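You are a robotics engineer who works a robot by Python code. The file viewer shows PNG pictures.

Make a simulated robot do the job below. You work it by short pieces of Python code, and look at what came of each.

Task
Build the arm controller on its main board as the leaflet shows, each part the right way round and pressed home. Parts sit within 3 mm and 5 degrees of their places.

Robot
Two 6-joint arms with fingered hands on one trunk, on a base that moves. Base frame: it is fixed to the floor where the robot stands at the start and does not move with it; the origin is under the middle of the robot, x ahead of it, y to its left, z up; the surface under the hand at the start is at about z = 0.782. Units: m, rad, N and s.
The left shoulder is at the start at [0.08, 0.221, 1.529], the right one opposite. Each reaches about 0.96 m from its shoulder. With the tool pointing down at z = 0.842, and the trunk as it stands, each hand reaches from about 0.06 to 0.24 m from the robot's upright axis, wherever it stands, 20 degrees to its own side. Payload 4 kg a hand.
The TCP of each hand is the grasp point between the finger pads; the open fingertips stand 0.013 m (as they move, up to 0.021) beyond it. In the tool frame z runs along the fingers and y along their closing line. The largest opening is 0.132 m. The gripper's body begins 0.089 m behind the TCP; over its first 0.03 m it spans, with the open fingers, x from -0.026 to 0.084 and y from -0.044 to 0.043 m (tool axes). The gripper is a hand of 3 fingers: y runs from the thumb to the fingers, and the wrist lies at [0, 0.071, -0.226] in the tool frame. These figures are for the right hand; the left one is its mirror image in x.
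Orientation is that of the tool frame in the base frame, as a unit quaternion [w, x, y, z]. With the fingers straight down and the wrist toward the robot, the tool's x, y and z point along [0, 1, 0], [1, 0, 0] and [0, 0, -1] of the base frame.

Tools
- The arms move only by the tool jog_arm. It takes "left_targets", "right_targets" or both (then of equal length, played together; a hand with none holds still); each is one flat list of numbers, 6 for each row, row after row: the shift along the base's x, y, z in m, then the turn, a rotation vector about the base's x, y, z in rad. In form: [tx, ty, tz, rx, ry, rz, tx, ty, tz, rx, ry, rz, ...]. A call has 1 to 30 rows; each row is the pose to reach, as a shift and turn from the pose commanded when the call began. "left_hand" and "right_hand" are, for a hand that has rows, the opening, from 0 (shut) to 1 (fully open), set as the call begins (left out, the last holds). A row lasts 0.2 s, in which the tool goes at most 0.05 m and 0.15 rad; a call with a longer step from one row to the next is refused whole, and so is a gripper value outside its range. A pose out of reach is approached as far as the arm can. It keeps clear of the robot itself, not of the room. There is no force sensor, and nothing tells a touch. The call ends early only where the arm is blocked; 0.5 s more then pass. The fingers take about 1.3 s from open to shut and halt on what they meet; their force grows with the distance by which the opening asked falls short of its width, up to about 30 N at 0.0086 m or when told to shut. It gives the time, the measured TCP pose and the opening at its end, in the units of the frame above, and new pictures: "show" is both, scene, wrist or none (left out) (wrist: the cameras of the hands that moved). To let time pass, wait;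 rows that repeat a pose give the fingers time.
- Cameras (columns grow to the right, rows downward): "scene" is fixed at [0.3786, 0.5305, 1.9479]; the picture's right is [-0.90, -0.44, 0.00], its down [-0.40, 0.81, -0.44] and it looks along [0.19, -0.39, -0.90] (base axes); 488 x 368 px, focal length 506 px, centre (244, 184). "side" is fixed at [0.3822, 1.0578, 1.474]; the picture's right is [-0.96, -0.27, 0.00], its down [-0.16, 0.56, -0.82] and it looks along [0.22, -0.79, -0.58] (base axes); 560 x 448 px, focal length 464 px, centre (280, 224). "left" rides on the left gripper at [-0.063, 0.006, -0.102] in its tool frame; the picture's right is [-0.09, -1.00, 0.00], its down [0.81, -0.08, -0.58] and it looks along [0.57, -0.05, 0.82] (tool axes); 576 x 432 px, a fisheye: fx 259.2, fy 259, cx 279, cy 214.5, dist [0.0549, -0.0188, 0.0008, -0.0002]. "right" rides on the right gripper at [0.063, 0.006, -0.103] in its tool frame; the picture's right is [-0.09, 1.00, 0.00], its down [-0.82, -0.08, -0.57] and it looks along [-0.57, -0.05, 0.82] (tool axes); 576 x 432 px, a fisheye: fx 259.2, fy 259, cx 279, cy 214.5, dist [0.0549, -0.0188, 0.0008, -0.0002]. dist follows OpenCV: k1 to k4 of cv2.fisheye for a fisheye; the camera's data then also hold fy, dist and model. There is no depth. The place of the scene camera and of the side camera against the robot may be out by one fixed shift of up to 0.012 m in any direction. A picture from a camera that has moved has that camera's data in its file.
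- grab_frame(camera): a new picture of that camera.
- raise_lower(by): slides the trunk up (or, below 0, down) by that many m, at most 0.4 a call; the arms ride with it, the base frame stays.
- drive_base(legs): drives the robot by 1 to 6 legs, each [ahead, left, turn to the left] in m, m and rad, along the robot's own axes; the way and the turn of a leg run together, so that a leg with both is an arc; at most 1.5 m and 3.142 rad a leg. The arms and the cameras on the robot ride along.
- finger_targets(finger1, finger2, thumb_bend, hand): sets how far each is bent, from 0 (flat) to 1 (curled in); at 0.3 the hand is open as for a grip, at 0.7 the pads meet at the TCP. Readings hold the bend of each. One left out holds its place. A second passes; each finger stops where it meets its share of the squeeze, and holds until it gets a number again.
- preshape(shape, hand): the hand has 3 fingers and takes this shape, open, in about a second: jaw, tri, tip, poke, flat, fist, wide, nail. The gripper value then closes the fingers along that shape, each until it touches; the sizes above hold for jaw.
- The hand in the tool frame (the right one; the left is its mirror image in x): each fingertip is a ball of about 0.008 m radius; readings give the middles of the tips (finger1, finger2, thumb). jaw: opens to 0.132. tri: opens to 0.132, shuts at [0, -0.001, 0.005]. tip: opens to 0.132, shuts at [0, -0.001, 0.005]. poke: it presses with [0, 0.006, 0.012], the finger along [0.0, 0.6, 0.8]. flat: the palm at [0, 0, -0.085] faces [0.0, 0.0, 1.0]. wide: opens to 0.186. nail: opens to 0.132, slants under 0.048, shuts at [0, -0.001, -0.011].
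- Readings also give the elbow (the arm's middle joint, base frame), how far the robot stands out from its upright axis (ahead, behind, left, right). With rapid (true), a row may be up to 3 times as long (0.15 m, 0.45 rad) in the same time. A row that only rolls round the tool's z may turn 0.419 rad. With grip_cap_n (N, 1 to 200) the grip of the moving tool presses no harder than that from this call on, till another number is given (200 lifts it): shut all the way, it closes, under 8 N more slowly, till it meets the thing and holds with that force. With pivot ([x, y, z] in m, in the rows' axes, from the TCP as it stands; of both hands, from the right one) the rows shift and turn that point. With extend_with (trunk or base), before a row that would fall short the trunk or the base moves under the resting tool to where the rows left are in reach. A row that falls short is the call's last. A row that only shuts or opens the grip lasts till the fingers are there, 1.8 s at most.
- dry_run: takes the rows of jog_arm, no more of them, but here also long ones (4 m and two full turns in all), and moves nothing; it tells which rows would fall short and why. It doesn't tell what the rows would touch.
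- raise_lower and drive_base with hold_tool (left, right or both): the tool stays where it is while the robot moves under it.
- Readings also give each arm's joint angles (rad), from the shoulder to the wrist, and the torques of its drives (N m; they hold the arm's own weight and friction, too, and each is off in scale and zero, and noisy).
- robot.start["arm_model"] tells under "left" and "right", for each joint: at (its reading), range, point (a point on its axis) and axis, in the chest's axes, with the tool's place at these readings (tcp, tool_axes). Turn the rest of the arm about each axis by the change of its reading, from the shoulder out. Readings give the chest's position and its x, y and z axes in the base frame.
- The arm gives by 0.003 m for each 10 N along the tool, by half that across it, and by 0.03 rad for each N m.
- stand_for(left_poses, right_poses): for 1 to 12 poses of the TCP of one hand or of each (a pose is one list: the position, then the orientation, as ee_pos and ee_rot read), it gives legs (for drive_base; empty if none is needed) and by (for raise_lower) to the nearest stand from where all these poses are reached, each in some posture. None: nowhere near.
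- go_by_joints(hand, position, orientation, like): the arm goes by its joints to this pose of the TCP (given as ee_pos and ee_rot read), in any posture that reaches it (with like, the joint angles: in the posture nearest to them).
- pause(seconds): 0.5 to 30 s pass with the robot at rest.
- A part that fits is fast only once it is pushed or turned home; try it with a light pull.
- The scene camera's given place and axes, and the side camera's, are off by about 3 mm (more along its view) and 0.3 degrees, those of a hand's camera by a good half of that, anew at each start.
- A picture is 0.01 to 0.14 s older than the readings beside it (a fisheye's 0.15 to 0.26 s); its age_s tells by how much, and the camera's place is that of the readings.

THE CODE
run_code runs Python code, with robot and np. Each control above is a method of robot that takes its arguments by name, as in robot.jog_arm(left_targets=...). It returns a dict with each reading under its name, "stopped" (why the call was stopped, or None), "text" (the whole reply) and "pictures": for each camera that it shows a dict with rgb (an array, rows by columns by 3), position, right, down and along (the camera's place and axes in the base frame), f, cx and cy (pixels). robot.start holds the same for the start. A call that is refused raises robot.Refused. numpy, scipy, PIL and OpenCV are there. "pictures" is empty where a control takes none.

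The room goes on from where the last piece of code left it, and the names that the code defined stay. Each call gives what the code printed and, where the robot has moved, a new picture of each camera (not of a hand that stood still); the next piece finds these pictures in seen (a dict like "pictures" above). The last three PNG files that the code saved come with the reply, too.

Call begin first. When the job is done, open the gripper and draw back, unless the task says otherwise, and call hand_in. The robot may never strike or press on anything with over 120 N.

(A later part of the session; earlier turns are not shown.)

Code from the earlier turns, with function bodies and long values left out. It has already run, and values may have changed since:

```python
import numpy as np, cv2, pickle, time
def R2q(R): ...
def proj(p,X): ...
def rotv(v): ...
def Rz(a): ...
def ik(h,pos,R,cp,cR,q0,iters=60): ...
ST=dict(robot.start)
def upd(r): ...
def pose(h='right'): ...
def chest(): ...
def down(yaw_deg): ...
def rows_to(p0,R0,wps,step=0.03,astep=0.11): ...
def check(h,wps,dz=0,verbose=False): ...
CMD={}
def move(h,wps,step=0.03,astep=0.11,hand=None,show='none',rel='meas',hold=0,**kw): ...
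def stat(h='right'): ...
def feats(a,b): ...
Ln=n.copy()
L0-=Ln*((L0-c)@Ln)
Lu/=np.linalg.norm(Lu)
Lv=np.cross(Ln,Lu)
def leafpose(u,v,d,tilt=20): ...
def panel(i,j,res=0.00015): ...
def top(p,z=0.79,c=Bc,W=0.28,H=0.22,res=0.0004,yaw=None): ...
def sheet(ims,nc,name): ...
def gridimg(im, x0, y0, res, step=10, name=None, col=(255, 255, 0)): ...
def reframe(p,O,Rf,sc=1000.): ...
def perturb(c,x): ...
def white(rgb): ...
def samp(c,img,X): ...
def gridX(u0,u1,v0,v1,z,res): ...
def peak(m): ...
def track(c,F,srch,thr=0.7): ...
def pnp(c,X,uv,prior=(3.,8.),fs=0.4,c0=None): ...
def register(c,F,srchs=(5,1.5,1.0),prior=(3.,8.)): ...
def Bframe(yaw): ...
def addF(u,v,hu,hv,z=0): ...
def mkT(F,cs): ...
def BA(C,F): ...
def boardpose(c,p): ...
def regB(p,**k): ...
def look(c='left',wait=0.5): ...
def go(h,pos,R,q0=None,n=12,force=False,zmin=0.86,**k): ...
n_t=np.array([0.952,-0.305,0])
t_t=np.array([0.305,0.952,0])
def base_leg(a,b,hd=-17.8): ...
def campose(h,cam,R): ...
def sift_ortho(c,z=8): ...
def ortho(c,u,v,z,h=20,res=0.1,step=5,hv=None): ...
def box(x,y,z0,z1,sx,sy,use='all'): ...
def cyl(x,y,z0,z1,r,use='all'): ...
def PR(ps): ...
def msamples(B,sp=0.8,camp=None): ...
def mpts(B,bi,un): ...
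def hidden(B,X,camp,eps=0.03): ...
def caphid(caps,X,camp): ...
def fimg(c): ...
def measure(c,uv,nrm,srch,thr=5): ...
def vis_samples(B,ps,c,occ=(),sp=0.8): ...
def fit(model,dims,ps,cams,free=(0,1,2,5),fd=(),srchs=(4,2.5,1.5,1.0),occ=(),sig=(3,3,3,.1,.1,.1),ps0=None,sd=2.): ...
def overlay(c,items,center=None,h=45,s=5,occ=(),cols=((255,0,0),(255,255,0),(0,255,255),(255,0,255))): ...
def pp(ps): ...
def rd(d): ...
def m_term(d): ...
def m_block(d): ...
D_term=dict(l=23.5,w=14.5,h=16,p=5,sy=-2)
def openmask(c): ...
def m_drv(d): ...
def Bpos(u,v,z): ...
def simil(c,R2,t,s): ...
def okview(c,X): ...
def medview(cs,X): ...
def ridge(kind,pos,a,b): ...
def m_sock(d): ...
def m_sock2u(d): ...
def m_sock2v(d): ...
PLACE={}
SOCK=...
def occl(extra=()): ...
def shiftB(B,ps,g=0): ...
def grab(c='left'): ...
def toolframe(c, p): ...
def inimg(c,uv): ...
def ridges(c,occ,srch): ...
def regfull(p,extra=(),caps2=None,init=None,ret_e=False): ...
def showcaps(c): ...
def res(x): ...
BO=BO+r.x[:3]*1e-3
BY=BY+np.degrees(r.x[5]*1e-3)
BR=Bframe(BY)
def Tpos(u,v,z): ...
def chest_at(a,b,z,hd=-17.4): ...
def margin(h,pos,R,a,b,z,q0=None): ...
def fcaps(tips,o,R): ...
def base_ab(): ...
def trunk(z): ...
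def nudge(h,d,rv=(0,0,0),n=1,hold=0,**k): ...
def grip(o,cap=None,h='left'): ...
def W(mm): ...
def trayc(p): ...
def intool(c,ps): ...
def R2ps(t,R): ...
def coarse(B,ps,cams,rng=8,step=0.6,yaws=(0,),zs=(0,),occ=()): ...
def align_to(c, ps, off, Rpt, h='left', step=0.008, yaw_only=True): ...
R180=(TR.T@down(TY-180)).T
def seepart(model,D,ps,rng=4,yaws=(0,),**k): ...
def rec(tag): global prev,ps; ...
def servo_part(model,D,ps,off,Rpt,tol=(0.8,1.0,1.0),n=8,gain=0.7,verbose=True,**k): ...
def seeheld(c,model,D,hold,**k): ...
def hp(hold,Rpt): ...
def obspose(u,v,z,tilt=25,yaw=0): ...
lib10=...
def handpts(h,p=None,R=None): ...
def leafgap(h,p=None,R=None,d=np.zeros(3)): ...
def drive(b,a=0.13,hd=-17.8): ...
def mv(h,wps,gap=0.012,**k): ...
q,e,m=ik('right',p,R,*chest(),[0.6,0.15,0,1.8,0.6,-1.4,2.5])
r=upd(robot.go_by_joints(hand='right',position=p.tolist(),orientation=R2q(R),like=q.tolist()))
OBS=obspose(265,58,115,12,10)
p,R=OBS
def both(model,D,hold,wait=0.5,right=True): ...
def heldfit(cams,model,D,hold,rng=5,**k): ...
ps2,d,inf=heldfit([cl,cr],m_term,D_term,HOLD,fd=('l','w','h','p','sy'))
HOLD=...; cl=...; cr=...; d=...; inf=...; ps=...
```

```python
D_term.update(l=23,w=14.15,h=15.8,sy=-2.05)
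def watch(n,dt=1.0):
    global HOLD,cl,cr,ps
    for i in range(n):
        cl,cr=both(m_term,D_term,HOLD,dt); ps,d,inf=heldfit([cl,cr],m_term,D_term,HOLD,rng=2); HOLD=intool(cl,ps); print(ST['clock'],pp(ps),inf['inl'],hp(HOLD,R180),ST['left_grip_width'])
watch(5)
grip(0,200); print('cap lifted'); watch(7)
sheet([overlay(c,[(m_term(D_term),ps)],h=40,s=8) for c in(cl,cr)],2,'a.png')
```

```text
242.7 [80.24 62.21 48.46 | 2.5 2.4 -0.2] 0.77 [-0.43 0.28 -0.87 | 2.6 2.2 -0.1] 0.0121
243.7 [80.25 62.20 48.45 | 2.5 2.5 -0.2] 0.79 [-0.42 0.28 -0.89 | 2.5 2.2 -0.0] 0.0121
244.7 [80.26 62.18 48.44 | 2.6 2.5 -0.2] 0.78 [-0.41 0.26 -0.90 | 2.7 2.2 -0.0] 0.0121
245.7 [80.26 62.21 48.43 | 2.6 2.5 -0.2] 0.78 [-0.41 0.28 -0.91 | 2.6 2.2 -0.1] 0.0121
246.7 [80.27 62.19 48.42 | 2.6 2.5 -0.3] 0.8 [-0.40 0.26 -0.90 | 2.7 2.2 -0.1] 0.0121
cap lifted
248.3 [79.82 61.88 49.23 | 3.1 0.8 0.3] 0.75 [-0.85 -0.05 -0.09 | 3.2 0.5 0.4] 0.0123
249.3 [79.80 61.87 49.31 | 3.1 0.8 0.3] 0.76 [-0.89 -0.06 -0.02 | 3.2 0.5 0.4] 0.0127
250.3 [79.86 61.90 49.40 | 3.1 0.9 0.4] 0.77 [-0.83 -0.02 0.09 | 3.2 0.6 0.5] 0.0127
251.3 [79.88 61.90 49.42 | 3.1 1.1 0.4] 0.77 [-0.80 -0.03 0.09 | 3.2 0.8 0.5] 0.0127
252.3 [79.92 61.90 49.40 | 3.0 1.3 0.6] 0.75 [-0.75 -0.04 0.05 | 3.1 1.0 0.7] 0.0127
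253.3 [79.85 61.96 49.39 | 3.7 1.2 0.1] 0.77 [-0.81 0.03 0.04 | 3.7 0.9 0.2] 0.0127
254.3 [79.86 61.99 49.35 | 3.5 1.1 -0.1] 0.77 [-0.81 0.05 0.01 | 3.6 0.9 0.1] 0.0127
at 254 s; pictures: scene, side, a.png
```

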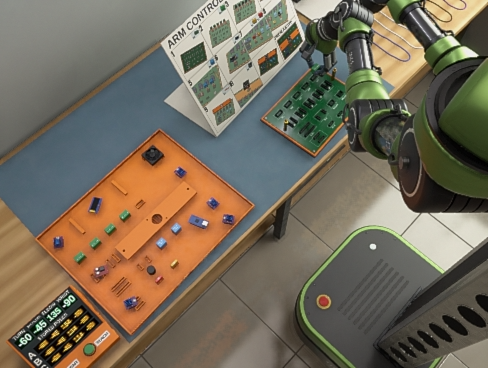

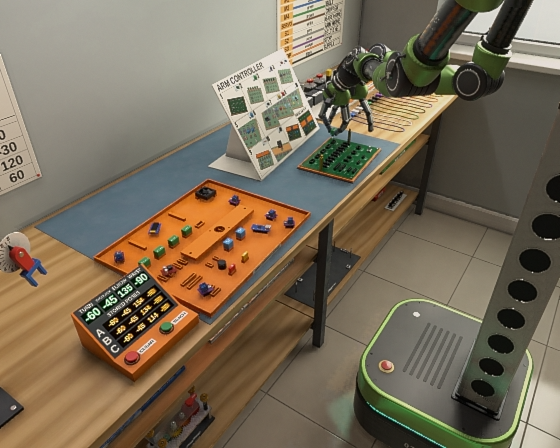

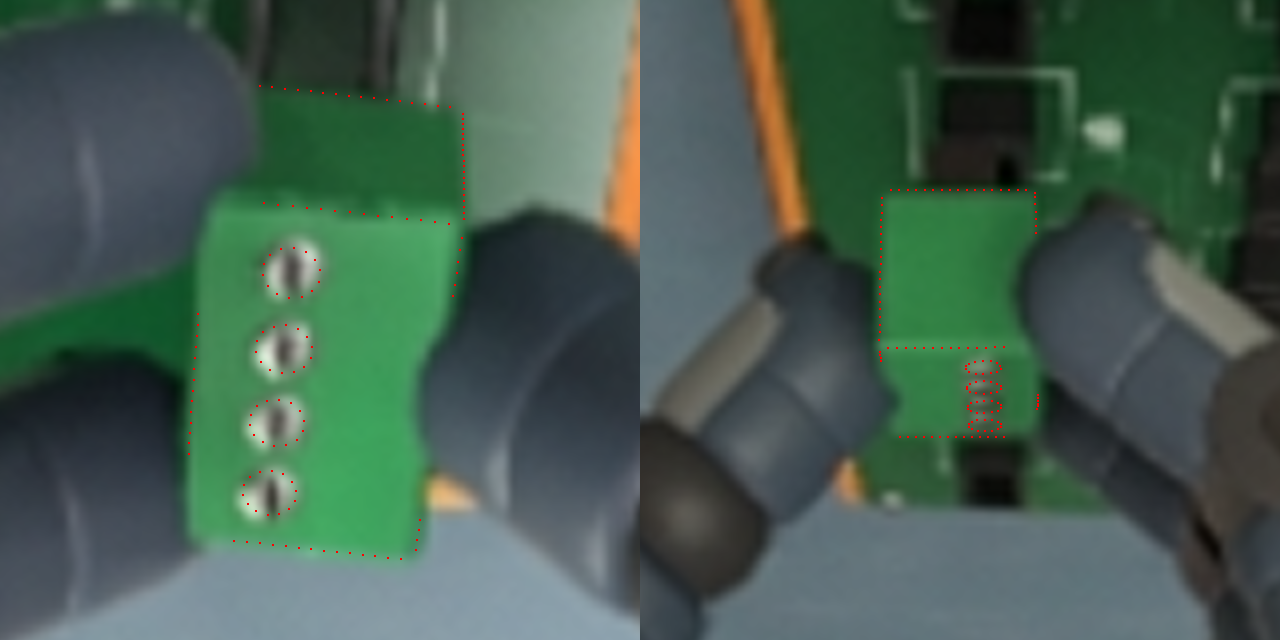

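```python
lib11=r'''
class Job:
    def __init__(s,name,model,D,hold,Rpt,tipz,seat,yaw=0.,target=None):
        s.name=name; s.model=model; s.D=D; s.hold=hold; s.Rpt=Rpt; s.tip=np.array([0,0,-tipz]); s.seat=seat; s.yaw=np.radians(yaw)
        s.uv=np.array(target if target is not None else PLACE[name],float); s.est=None; s.n=0; s.right=True; s.kw={}
    def see(s,rng=2.5,wait=0.5,free=True,quiet=False):
        s.cl,s.cr=both(s.model,s.D,s.hold,wait,s.right); cams=[c for c in(s.cl,s.cr) if c is not None]
        s.ps,d,s.inf=heldfit(cams,s.model,s.D,s.hold,rng,occ=occl(),**s.kw); s.hold=intool(s.cl,s.ps)
        s.tp=s.ps[:3]+PR(s.ps)@s.tip; s.err=s.tp[:2]-s.uv; s.dz=s.ps[2]-s.seat
        s.ang=np.degrees(Rot.from_matrix(PR(s.ps)@Rz(-s.yaw)).as_rotvec())
        if free:
            s.n+=1; K=max(1/s.n,0.3); s.est=s.tp.copy() if s.est is None else s.est+K*(s.tp-s.est)
        if not quiet: print('  %s tip err %s dz %.2f ang %s | cmd err %s dz %.1f| inl %.2f hold %s'%(s.name,s.err.round(2),s.dz,s.ang.round(1),(s.est[:2]-s.uv).round(2),s.est[2]-s.tip[2]-s.seat,s.inf['inl'],hp(s.hold,s.Rpt)))
        assert s.inf['inl']>0.4,'bad fit'
    def cmd(s,dz,off=(0,0),rot=0.,step=4.,hold=0):
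        tgt=np.r_[s.uv+off,s.seat+s.tip[2]+dz]; d=tgt-s.est; rv=-np.radians(s.ang)*rot
        o,R=toolframe(s.cl,s.cl['raw']); arm=s.tp-o; dt=d-(rotv(rv)@arm-arm)
        n=int(max(1,np.ceil(np.linalg.norm(dt)/step),np.ceil(np.linalg.norm(rv)/0.05)))
        r=nudge('left',BR@dt/1000,BR@rv,n,hold); s.est=tgt; return r
    def show(s,name='a.png',h=40,sc=8):
        sheet([overlay(c,[(s.model(s.D),s.ps)],h=h,s=sc) for c in(s.cl,s.cr) if c is not None],2,name)
'''
open('lib11.py','w').write(lib11); exec(lib11)
J=Job('t4',m_term,D_term,HOLD,R180,23,23.8)
J.see(); J.cmd(14,rot=1); J.see()
for i in range(3): J.cmd(11+(i%2)*1.5,rot=0.6); J.see()
J.show()
```

```text
t4 tip err [-0.58  1.35] dz 25.59 ang [ 3.7  1.  -0. ] | cmd err [-0.58  1.35] dz 25.6| inl 0.76 hold [-0.87 0.04 0.06 | 3.7 0.7 0.1]
  t4 tip err [-1.02 -0.33] dz 14.67 ang [ 0.5 -0.2 -0.3] | cmd err [-0.51 -0.16] dz 14.3| inl 0.75 hold [-0.43 0.86 -0.23 | 4.5 0.4 -0.2]
  t4 tip err [-0.16 -0.32] dz 10.27 ang [-0.3  1.8  0.3] | cmd err [-0.05 -0.11] dz 10.8| inl 0.72 hold [-0.19 0.42 0.10 | 3.7 2.6 0.4]
  t4 tip err [-0.1  -0.09] dz 11.25 ang [-0.9  0.3  0. ] | cmd err [-0.03 -0.03] dz 12.1| inl 0.78 hold [-0.97 -0.73 -0.29 | 3.1 1.9 0.1]
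  t4 tip err [-0.24 -0.28] dz 11.77 ang [-0.8 -1.7  0.2] | cmd err [-0.07 -0.09] dz 11.2| inl 0.78 hold [-0.78 -1.41 -0.55 | 2.8 0.4 0.1]
at 260 s; pictures: scene, left, side, a.png
```

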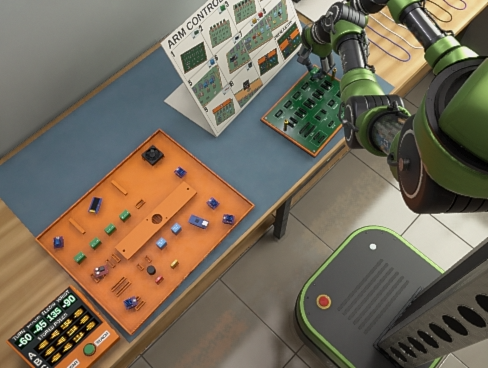

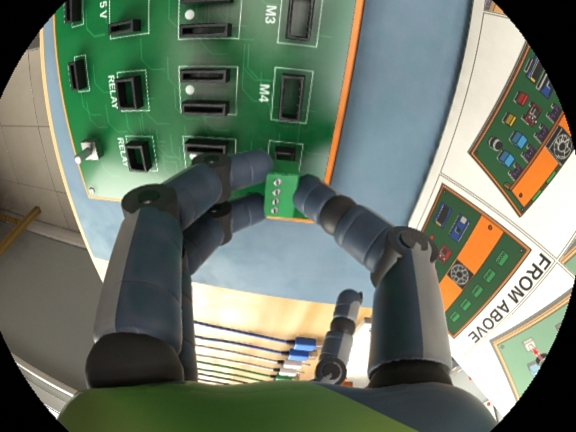

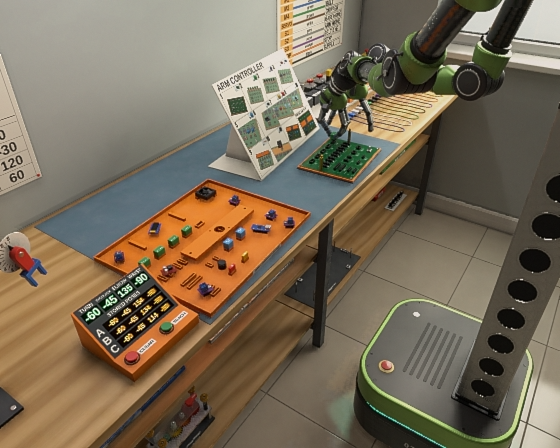

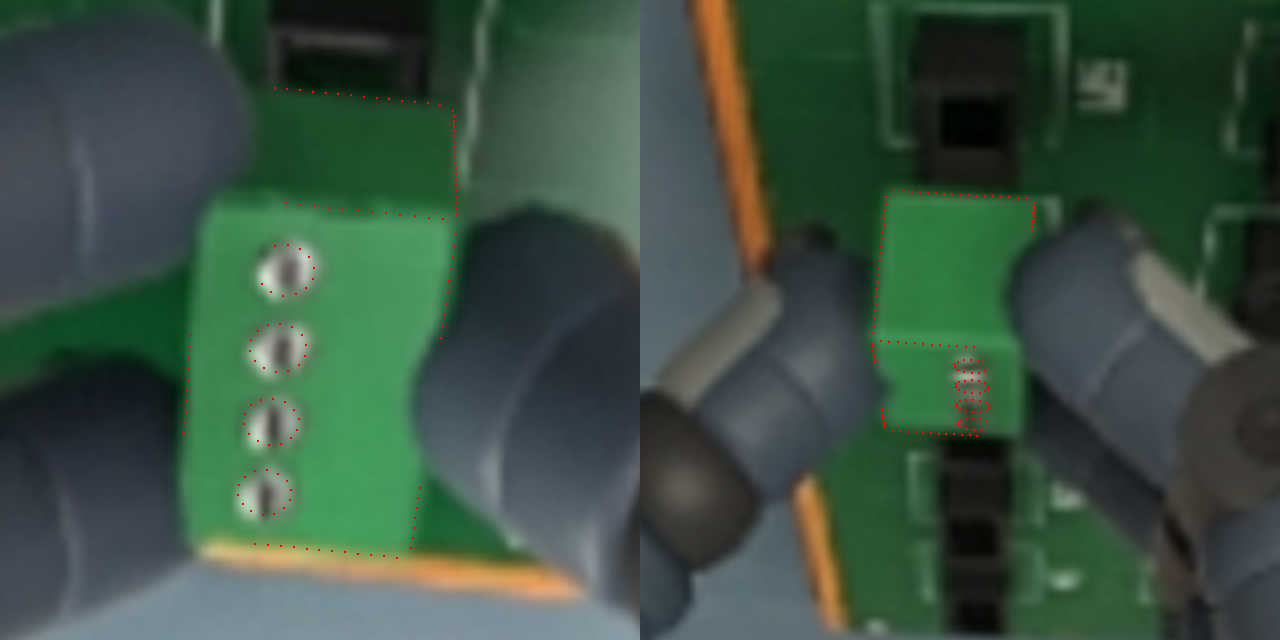

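```python
J.cmd(8.5,step=1.5); J.see(free=False)
J.cmd(4,step=1.0); J.see(free=False); print(ST['left_joint torques'])
J.show()
```

```text
t4 tip err [0.68 0.33] dz 8.36 ang [ 0.1 -2.6  0.2] | cmd err [0. 0.] dz 8.5| inl 0.72 hold [-0.61 0.06 -0.93 | 3.6 -0.5 0.1]
  t4 tip err [2.55 0.05] dz 4.19 ang [-0.8 -4.5 -0.3] | cmd err [0. 0.] dz 4.0| inl 0.63 hold [0.68 -0.81 -0.06 | 2.7 -2.4 -0.3]
[-0.61, 17.36, -0.81, 6.35, -0.06, 0.04, 0.02]
at 263 s; pictures: scene, left, side, a.png
```

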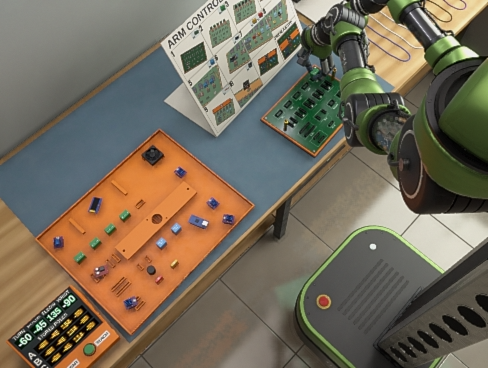

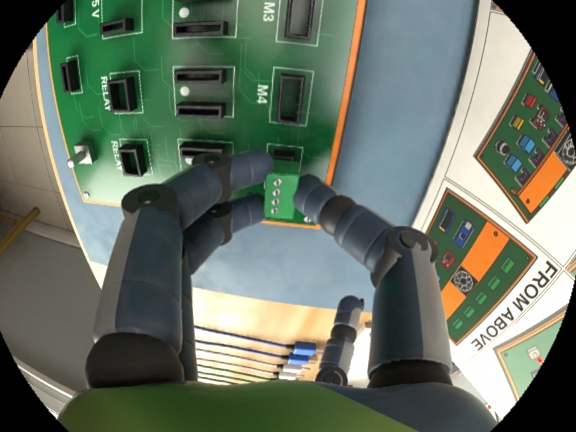

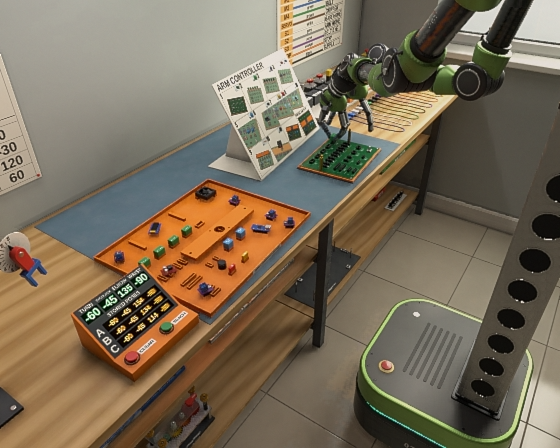

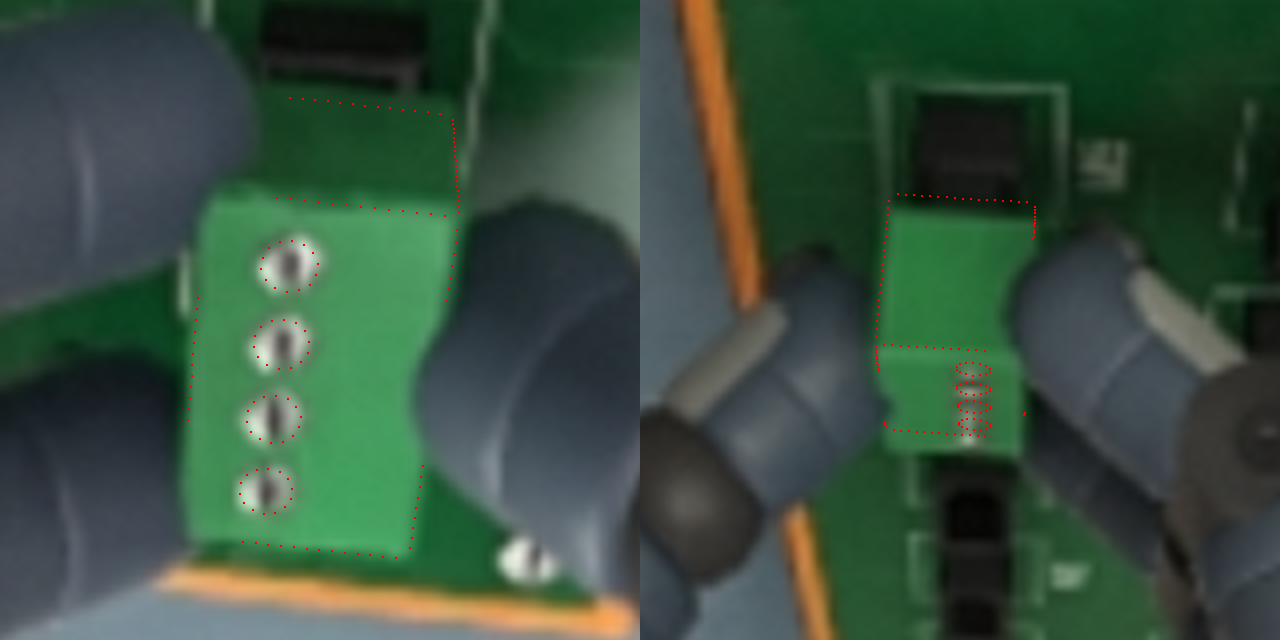

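```python
lib12=r'''
def score(B,ps,cams,occ=()):
    sc=0;n=0
    for c in cams:
        bi,un,uv,nr=vis_samples(B,ps,c,occ)
        if len(bi)<3: continue
        off,w=measure(c,uv,nr,1.5); sc+=(w*np.exp(-0.5*(off/0.45)**2)).sum(); n+=len(bi)
    return sc/max(n,1)
def heldfit(cams,model,D,hold,rng=5,**k):
    o,R=toolframe(cams[0],cams[0]['raw']); p0=R2ps(o+R@hold[0],R@hold[1]); B=model(D); occ=k.get('occ',())
    p1=coarse(B,p0,cams[:1],rng,0.5,occ=occ)
    kk=dict(free=(0,1,2,3,4,5),sig=(2,2,2,.06,.06,.06),srchs=(2,1.3,1)); kk.update(k)
    ray=p1[:3]-cams[0]['position']; ray/=np.linalg.norm(ray); best=None
    for pb,dr,t in [(p0,0,0),(p1,0,0),(p1,-1.8,0),(p1,1.8,0),(p1,-1,0.06),(p1,-1,-0.06),(p1,-3.6,0)]:
        ps=pb.copy(); ps[:3]+=ray*dr; ps=R2ps(ps[:3],rotv(R[:,1]*t)@PR(ps))
        r=fit(model,D,ps,cams,ps0=p1,**kk); s=score(model(r[1]),r[0],cams,occ)
        if best is None or s>best[0]: best=(s,r)
    best[1][2]['sc']=round(float(best[0]),2); return best[1]
'''
open('lib12.py','w').write(lib12); exec(lib12)
t0_=time.time(); J.see(free=False); print(time.time()-t0_, J.inf); J.show()
```

```text
t4 tip err [0.97 0.04] dz 5.51 ang [-0.6 -2.8  0.2] | cmd err [0. 0.] dz 4.0| inl 0.80 hold [-0.21 -0.85 1.33 | 2.9 -0.7 0.3]
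7.043774604797363 {'n': 254, 'inl': 0.8, 'med': 0.2, 'sc': 0.7}
at 263 s; pictures: scene, side, a.png
```

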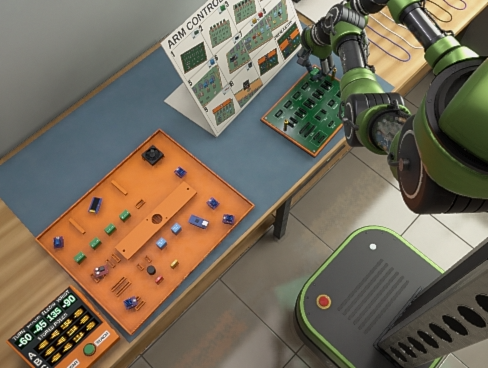

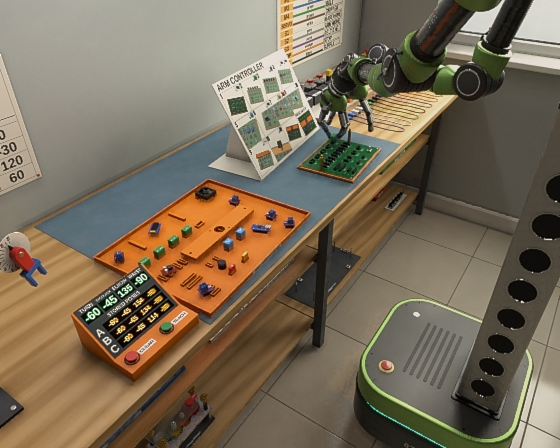

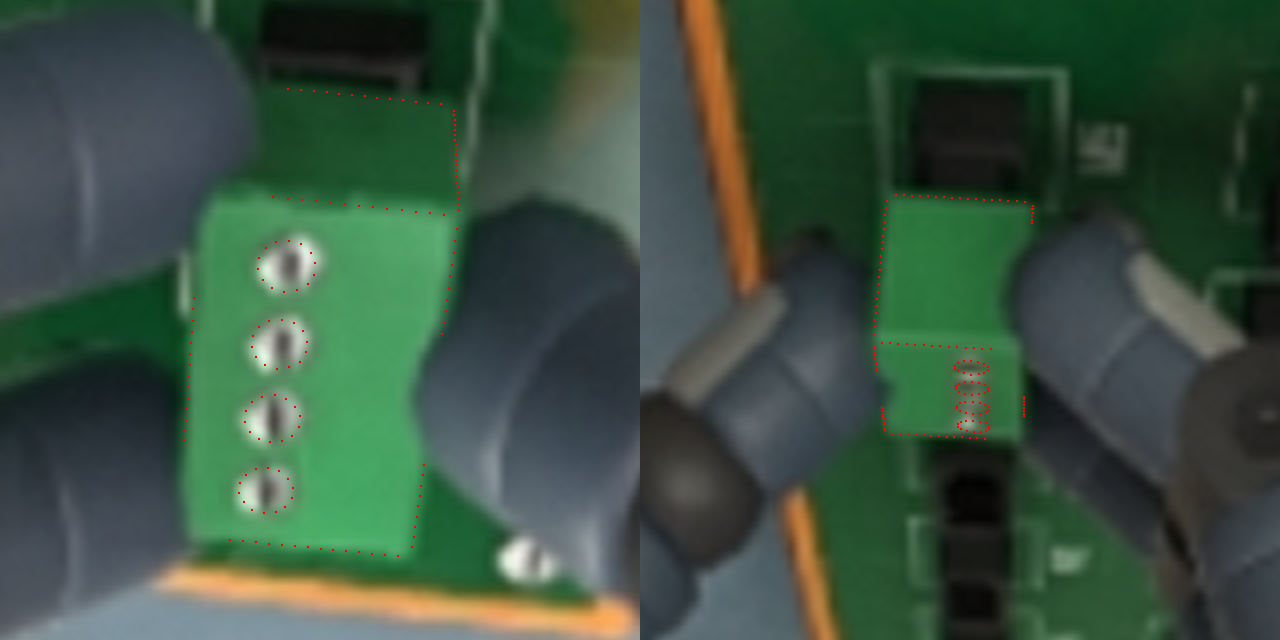

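```python
J.cmd(4.5,off=(-1.0,0),rot=0.5,step=0.5); J.see(free=False)
J.cmd(2.5,off=(-0.8,0),step=1.0); J.see(free=False); print(ST['left_joint torques'])
J.show()
```

```text
t4 tip err [0.35 0.3 ] dz 5.76 ang [-0.2 -2.2  0.3] | cmd err [-1.  0.] dz 4.5| inl 0.76 hold [-2.03 -0.98 1.62 | 3.0 -1.3 0.2]
  t4 tip err [0.19 0.31] dz 5.35 ang [-0.4 -3.   0.6] | cmd err [-0.8  0. ] dz 2.5| inl 0.82 hold [-1.82 -0.31 1.11 | 2.7 -2.2 0.3]
[1.04, 17.42, -0.8, 5.5, -0.57, -0.11, -0.15]
at 267 s; pictures: scene, side, a.png
```

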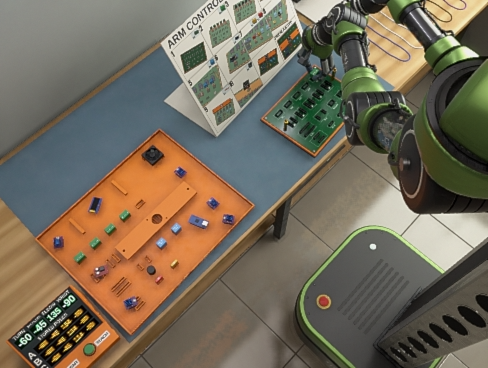

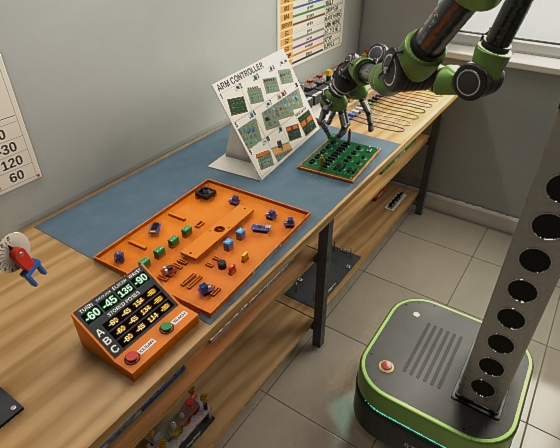

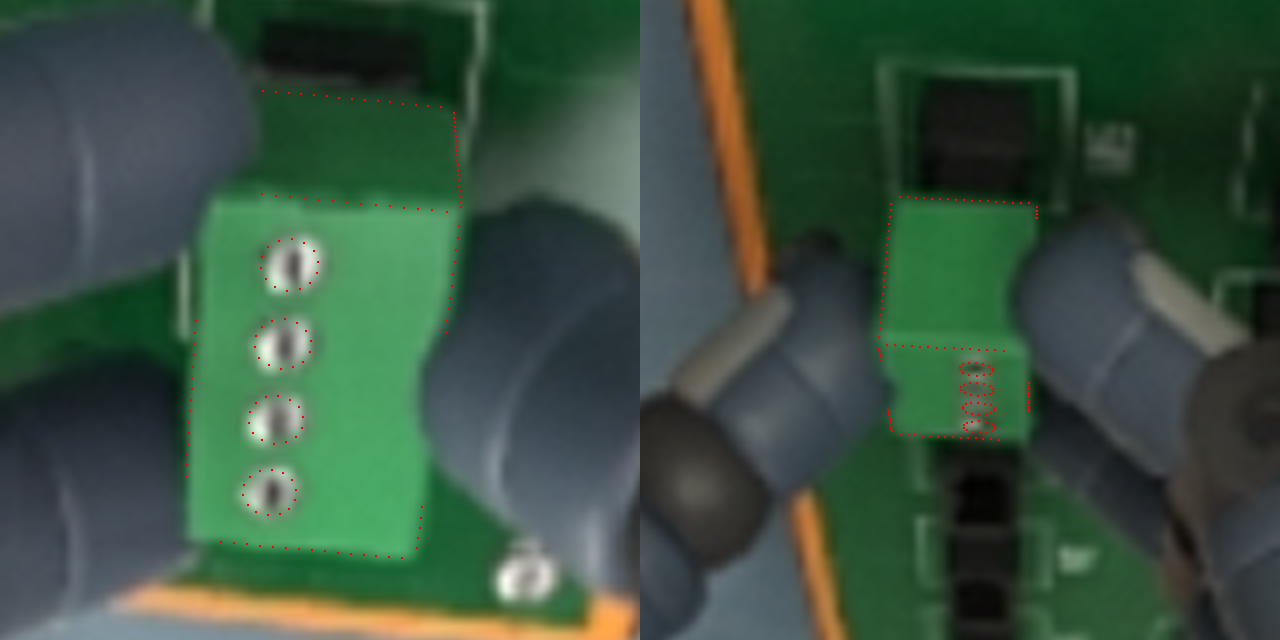

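```python
J.cmd(12,step=2); J.see(); print(ST['left_joint torques'])
J.cmd(62,step=10); J.cmd(62,off=(20,0),step=10); J.see(rng=3)
def zoom(c,X,h=25,s=12,gam=0.5):
    u,v=proj(c,X); M=np.array([[s,0,-(u-h)*s],[0,s,-(v-h)*s]],float)
    im=cv2.warpAffine(c['rgb'],M,(2*h*s,2*h*s),flags=cv2.INTER_CUBIC); return (255*(im/255.)**gam).astype(np.uint8)
def faceview(c,ps,x,y0,y1,z0,z1,res=0.05,gam=0.55):
    a,b=np.meshgrid(np.arange(y0,y1,res),np.arange(z1,z0,-res)); X=np.stack([np.full_like(a,x),a,b],-1)@PR(ps).T+ps[:3]
    return gridimg((255*(samp(c,c['rgb'],X)/255.)**gam).astype(np.uint8),y0,z1,res,2)
sheet([zoom(J.cr,J.ps[:3]-[0,0,14]),faceview(J.cr,J.ps,9.5,-15,15,-28,2)],2,'a.png')
```

```text
t4 tip err [-0.39  0.14] dz 12.62 ang [-1.3 -1.4  0.5] | cmd err [-0.12  0.04] dz 12.2| inl 0.71 hold [-1.12 0.10 -0.67 | 1.8 -0.7 0.5]
[0.27, 19.76, -0.62, 7.57, -0.49, 0.14, -0.05]
  t4 tip err [19.39 -0.65] dz 62.46 ang [-3.9 -1.1 -0.1] | cmd err [19.82 -0.19] dz 62.2| inl 0.66 hold [-0.76 0.53 1.67 | -0.6 -0.7 -0.2]
at 272 s; pictures: scene, left, side, a.png
```

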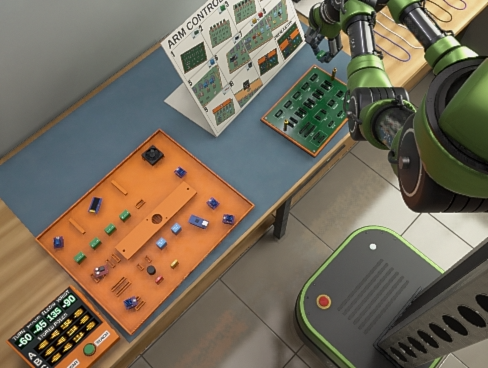

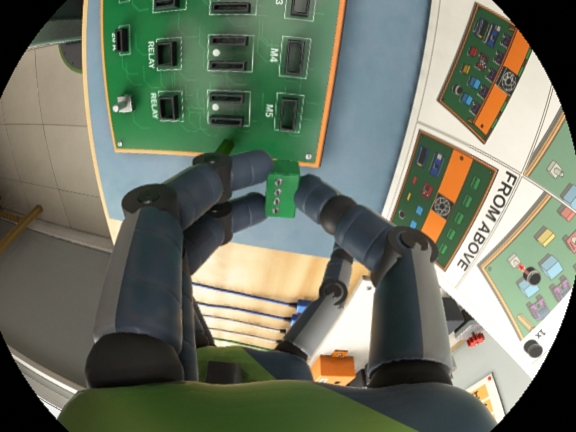

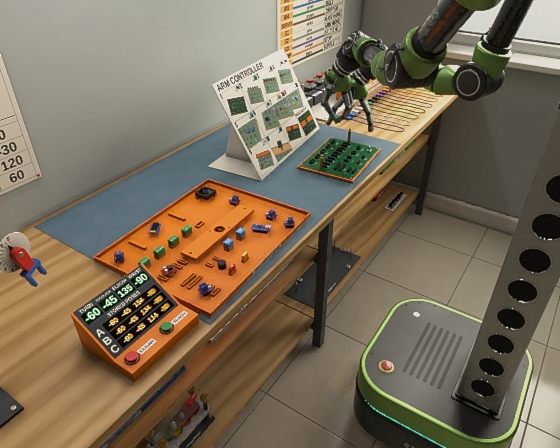

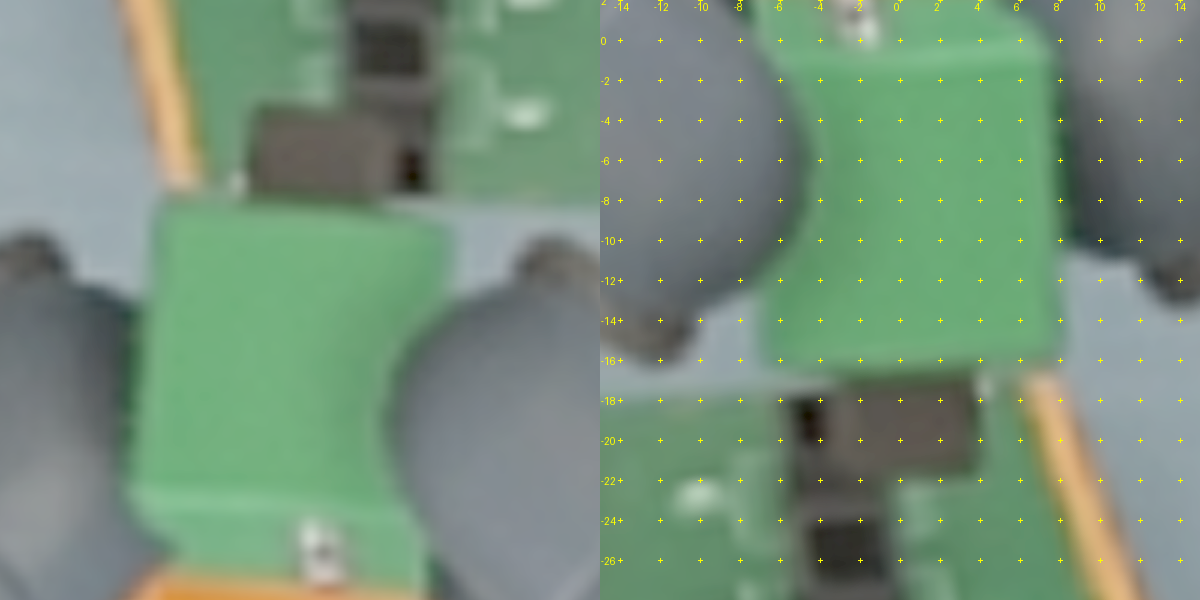

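```python
def spiral(s,dz,r=1.0,turns=2,n=20,off=(0,0),dzend=None,ax=(1,1)):
    c=np.r_[s.uv+off,s.seat+s.tip[2]+dz]; pts=[]
    for i in range(1,n+1):
        t=i/n; rr=r*min(1,2.2*t,4*(1-t)); pts.append(c+[ax[0]*rr*np.cos(2*np.pi*turns*t),ax[1]*rr*np.sin(2*np.pi*turns*t),0])
    if dzend is not None: pts+=[c+[0,0,(dzend-dz)*k/2] for k in(1,2)]
    rows=[float(x) for p in pts for x in np.r_[BR@(p-s.est)/1000,0,0,0]]
    r_=upd(robot.jog_arm(left_targets=rows)); s.est=pts[-1]
    if r_['stopped']: print('STOPPED',r_['stopped'])
Job.spiral=spiral
J.tip=np.array([0,0,-22.]); J.est[2]+=1
J.cmd(62,step=10); J.cmd(14,step=10,rot=0.7); J.n=0; J.see(); J.cmd(10,rot=0.7); J.see(); J.cmd(8.5,rot=0.5); J.see()
J.cmd(5,step=1.2); J.see(free=False)
if J.dz>4.5:
    J.spiral(4.5,1.1); J.see(free=False)
print(ST['left_joint torques'], (boardpose(J.cl,J.cl['raw'])[0]-BO)*1000,(boardpose(J.cr,J.cr['raw'])[0]-BO)*1000)
J.show()
```

```text
t4 tip err [-0.13 -0.37] dz 13.04 ang [1.4 1.3 0.3] | cmd err [-0.13 -0.37] dz 13.0| inl 0.75 hold [-0.01 0.14 0.26 | 1.8 1.0 0.4]
  t4 tip err [-0.17  1.44] dz 10.72 ang [ 1.7 -0.2  0.3] | cmd err [-0.08  0.72] dz 10.4| inl 0.77 hold [-0.78 1.11 1.01 | 2.9 0.3 0.3]
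  t4 tip err [ 0.42 -0.21] dz 9.30 ang [ 0.2 -1.  -0.4] | cmd err [ 0.14 -0.07] dz 8.8| inl 0.79 hold [0.16 -1.38 -0.46 | 2.7 -0.6 -0.0]
  t4 tip err [0.65 0.27] dz 5.97 ang [-0.  -1.3 -0.1] | cmd err [0. 0.] dz 5.0| inl 0.76 hold [0.39 1.49 0.38 | 2.3 -0.8 0.4]
  t4 tip err [0.77 0.12] dz 5.38 ang [-0.5 -1.2  0.1] | cmd err [0. 0.] dz 4.5| inl 0.77 hold [1.15 -0.18 -0.15 | 1.8 -1.0 0.5]
[0.39, 18.22, -0.84, 5.86, -0.35, -0.05, -0.08] [-0.7032 -0.272  -0.8579] [-0.8006  2.1419  0.2875]
at 285 s; pictures: scene, left, side, a.png
```

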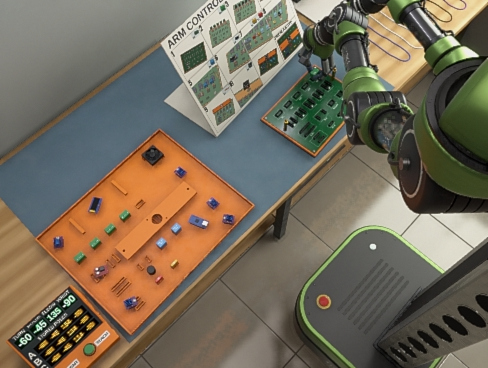

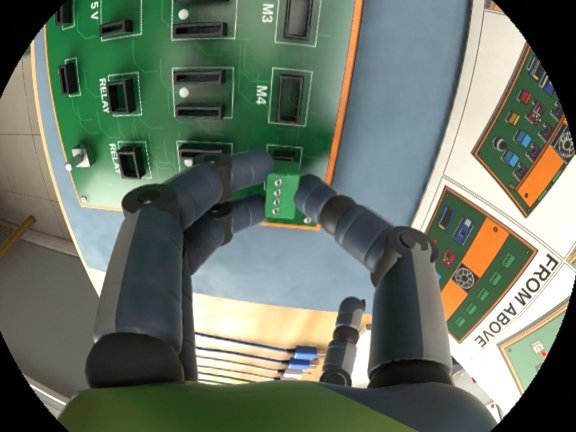

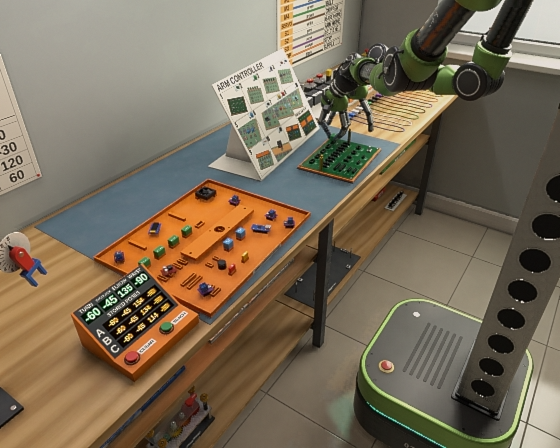

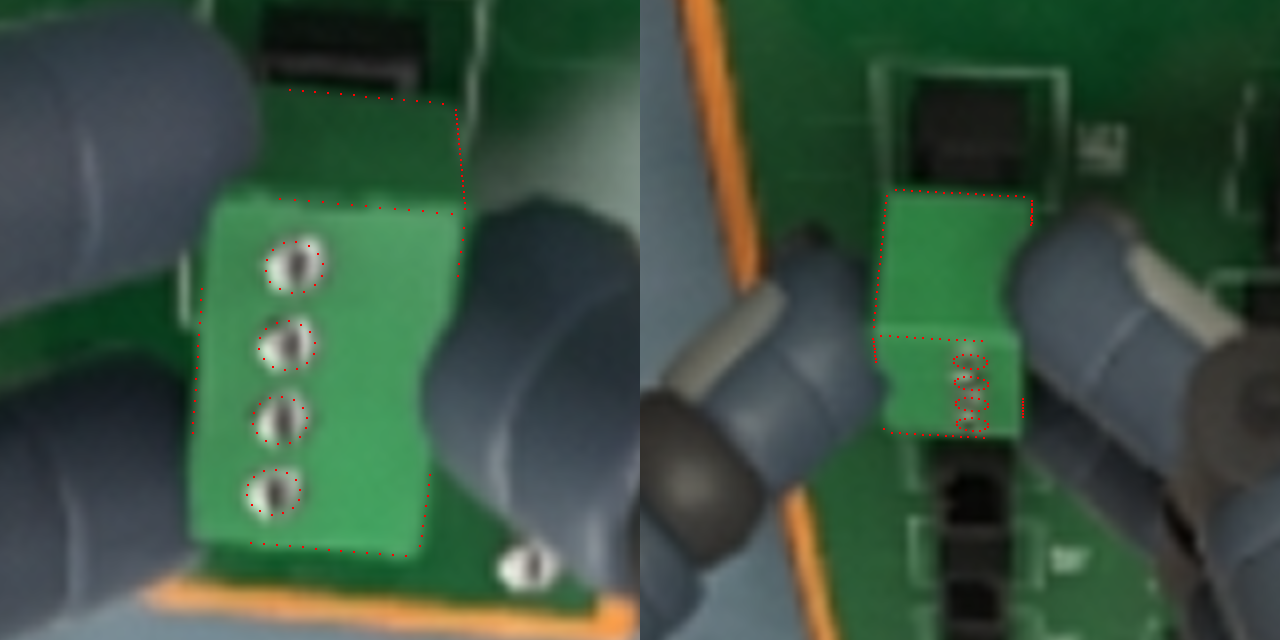

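```python
for z in (1.5,-1,-3):
    J.cmd(z,step=1.0); J.see(free=False); print(ST['left_joint torques'])
    if J.dz<0.7: break
J.show()
```

```text
t4 tip err [ 0.83 -0.23] dz 5.12 ang [-1.4 -1.6  0. ] | cmd err [0. 0.] dz 1.5| inl 0.77 hold [1.03 -0.26 0.06 | 0.9 -1.3 0.3]
[0.19, 16.3, -0.75, 5.0, -0.17, -0.03, -0.03]
  t4 tip err [ 0.38 -0.01] dz 4.46 ang [-0.7 -2.  -0.1] | cmd err [0. 0.] dz -1.0| inl 0.82 hold [-0.76 -0.37 0.05 | 1.6 -1.5 0.2]
[-0.23, 14.73, -0.86, 3.92, 0.11, 0.48, 0.17]
  t4 tip err [0.05 0.19] dz 2.53 ang [-0.5 -0.9 -0.2] | cmd err [0. 0.] dz -3.0| inl 0.78 hold [-0.13 1.02 1.06 | 1.8 -0.5 0.1]
[0.04, 16.27, -0.77, 5.44, -0.29, 0.59, 0.16]
at 289 s; pictures: scene, left, side, a.png
```

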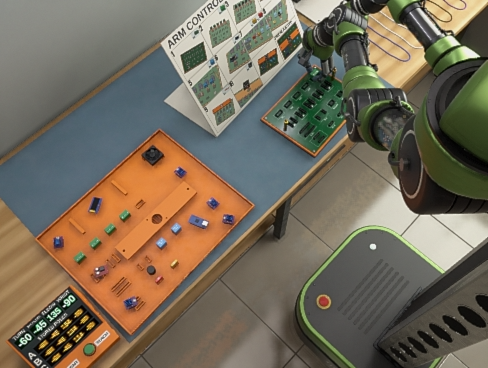

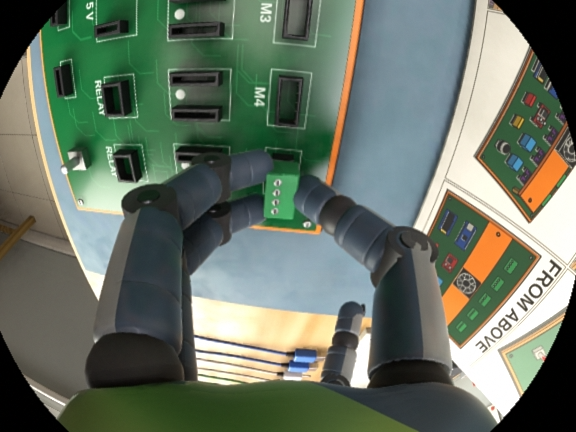

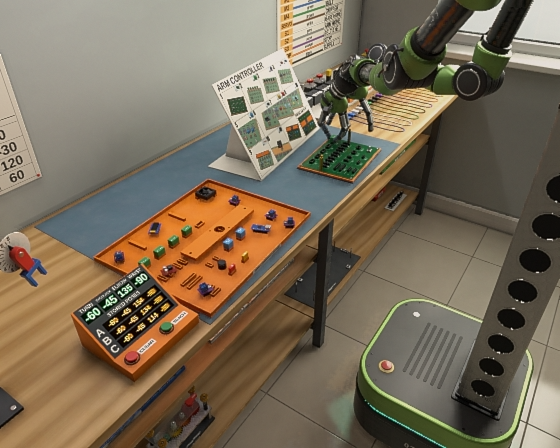

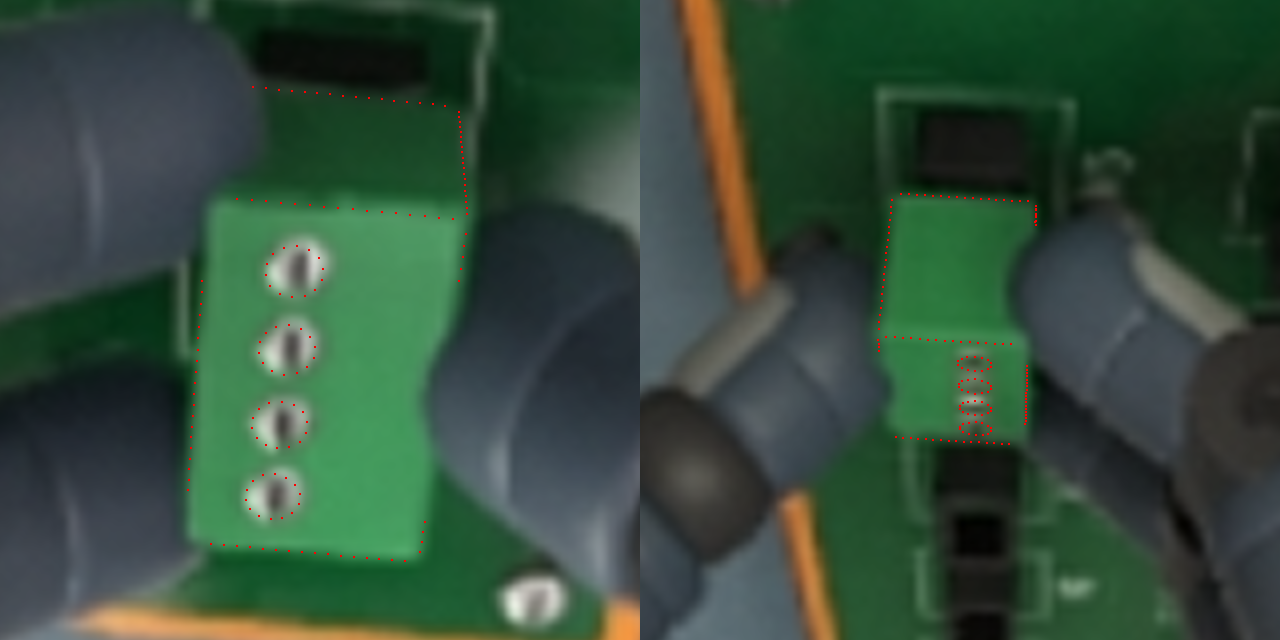

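```python
for z in (-6,-8.5,-11):
    J.cmd(z,step=1.0); J.see(free=False); print(ST['left_joint torques'])
J.show()
```

```text
t4 tip err [-0.15 -0.2 ] dz -0.11 ang [-1.   1.7 -0.6] | cmd err [0. 0.] dz -6.0| inl 0.72 hold [0.73 0.47 -0.38 | 1.3 2.2 -0.2]
[0.73, 14.04, -0.76, 3.7, -0.12, 0.46, 0.17]
  t4 tip err [ 0.53 -0.23] dz 0.12 ang [-0.8 -1.1 -0.6] | cmd err [0. 0.] dz -8.5| inl 0.80 hold [0.30 -1.37 -0.04 | 1.3 -0.7 -0.3]
[0.55, 13.35, -0.7, 2.41, 0.25, 0.68, 0.25]
  t4 tip err [-0.08  0.25] dz -0.45 ang [ 1.3  2.  -0.7] | cmd err [0. 0.] dz -11.0| inl 0.74 hold [0.47 -1.20 2.06 | 3.3 2.3 -0.2]
[0.27, 10.9, -0.82, 1.0, 0.38, 0.78, 0.35]
at 292 s; pictures: scene, side, a.png
```

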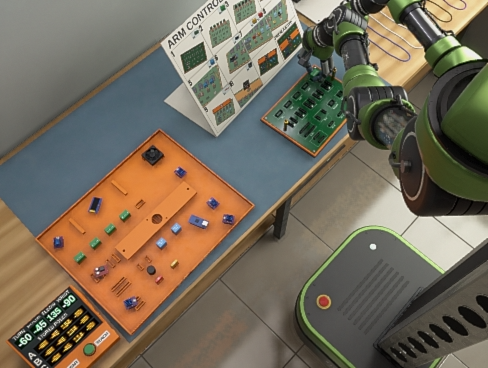

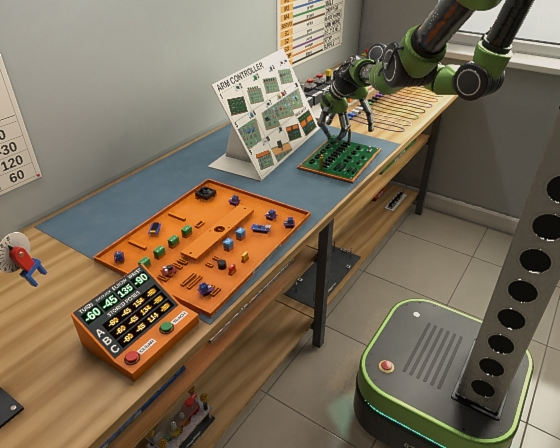

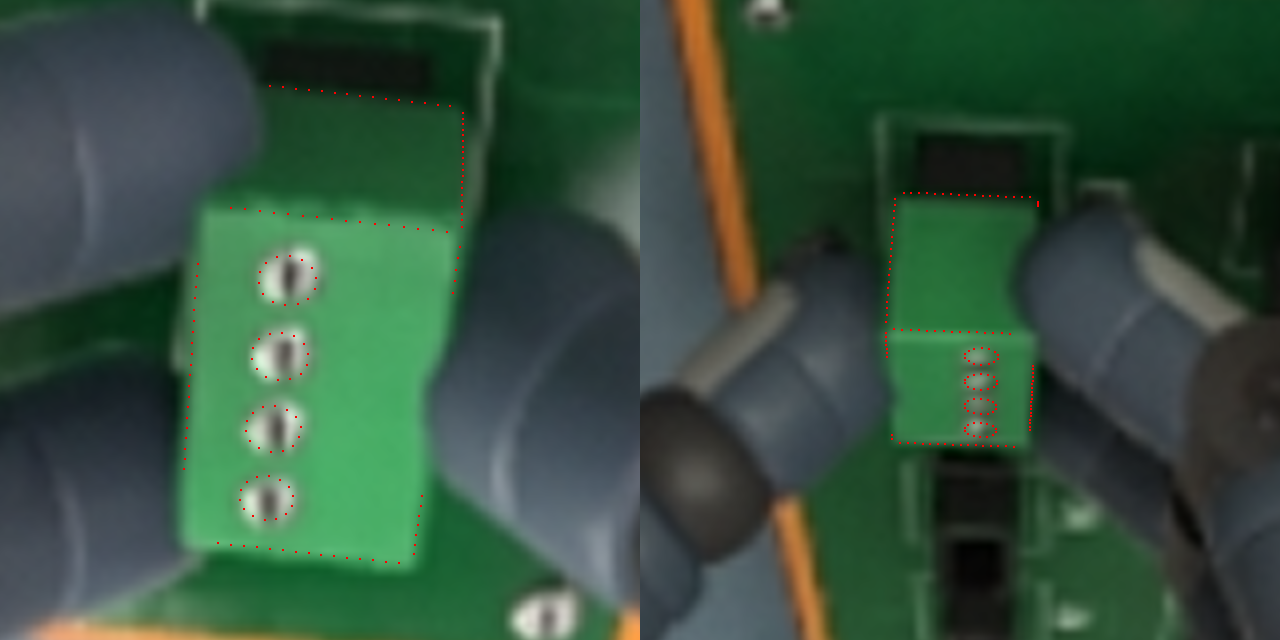

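```python
J.cmd(0,step=3); J.cmd(2,step=2); J.see(free=False); print(ST['left_joint torques'])
J.cmd(0); grip(W(26)); nudge('left',[0,0,0.03],n=3)
def verify(name,model,D,seat,yaw=0,right=True,fd=()):
    ps0=np.array([*PLACE[name],seat,0,0,np.radians(yaw)]); ex=shiftB(model(D),ps0,1.0)
    pl=look('left'); cl=regfull(pl,ex); cams=[cl]
    if right: cams.append(regfull(grab('right'),ex,caps2=cl['caps']))
    best=None
    for dz in(0,1.5,3):
        r=fit(model,D,ps0+[0,0,dz,0,0,0],cams,free=(0,1,2,3,4,5),sig=(1,1,3,.03,.03,.03),srchs=(2,1.3,1),occ=occl(),fd=fd); s=score(model(r[1]),r[0],cams,occl())
        if best is None or s>best[0]: best=(s,r)
    ps,d,inf=best[1]; print('VERIFY',name,'off',pp(ps-ps0),inf,rd(d) if fd else '')
    return ps,cams
ps,cams=verify('t4',m_term,D_term,23.8,fd=('l','w','h'))
sheet([overlay(c,[(m_term(D_term),ps)],h=40,s=8) for c in cams],2,'a.png')
```

```text
t4 tip err [-0.81  0.04] dz 1.65 ang [ 2.7  0.9 -0.3] | cmd err [0. 0.] dz 2.0| inl 0.76 hold [-0.70 -2.93 0.88 | 5.0 1.2 0.1]
[-1.27, 19.8, -0.72, 7.77, -0.08, -0.38, -0.12]
VERIFY t4 off [0.25 -0.96 0.65 | 3.1 0.0 -0.5] {'n': 358, 'inl': 0.69, 'med': 0.21} {'l': 23.2, 'w': 14.75, 'h': 15.96, 'p': 5.0, 'sy': -2.05}
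at 298 s; pictures: scene, left, side, a.png
```

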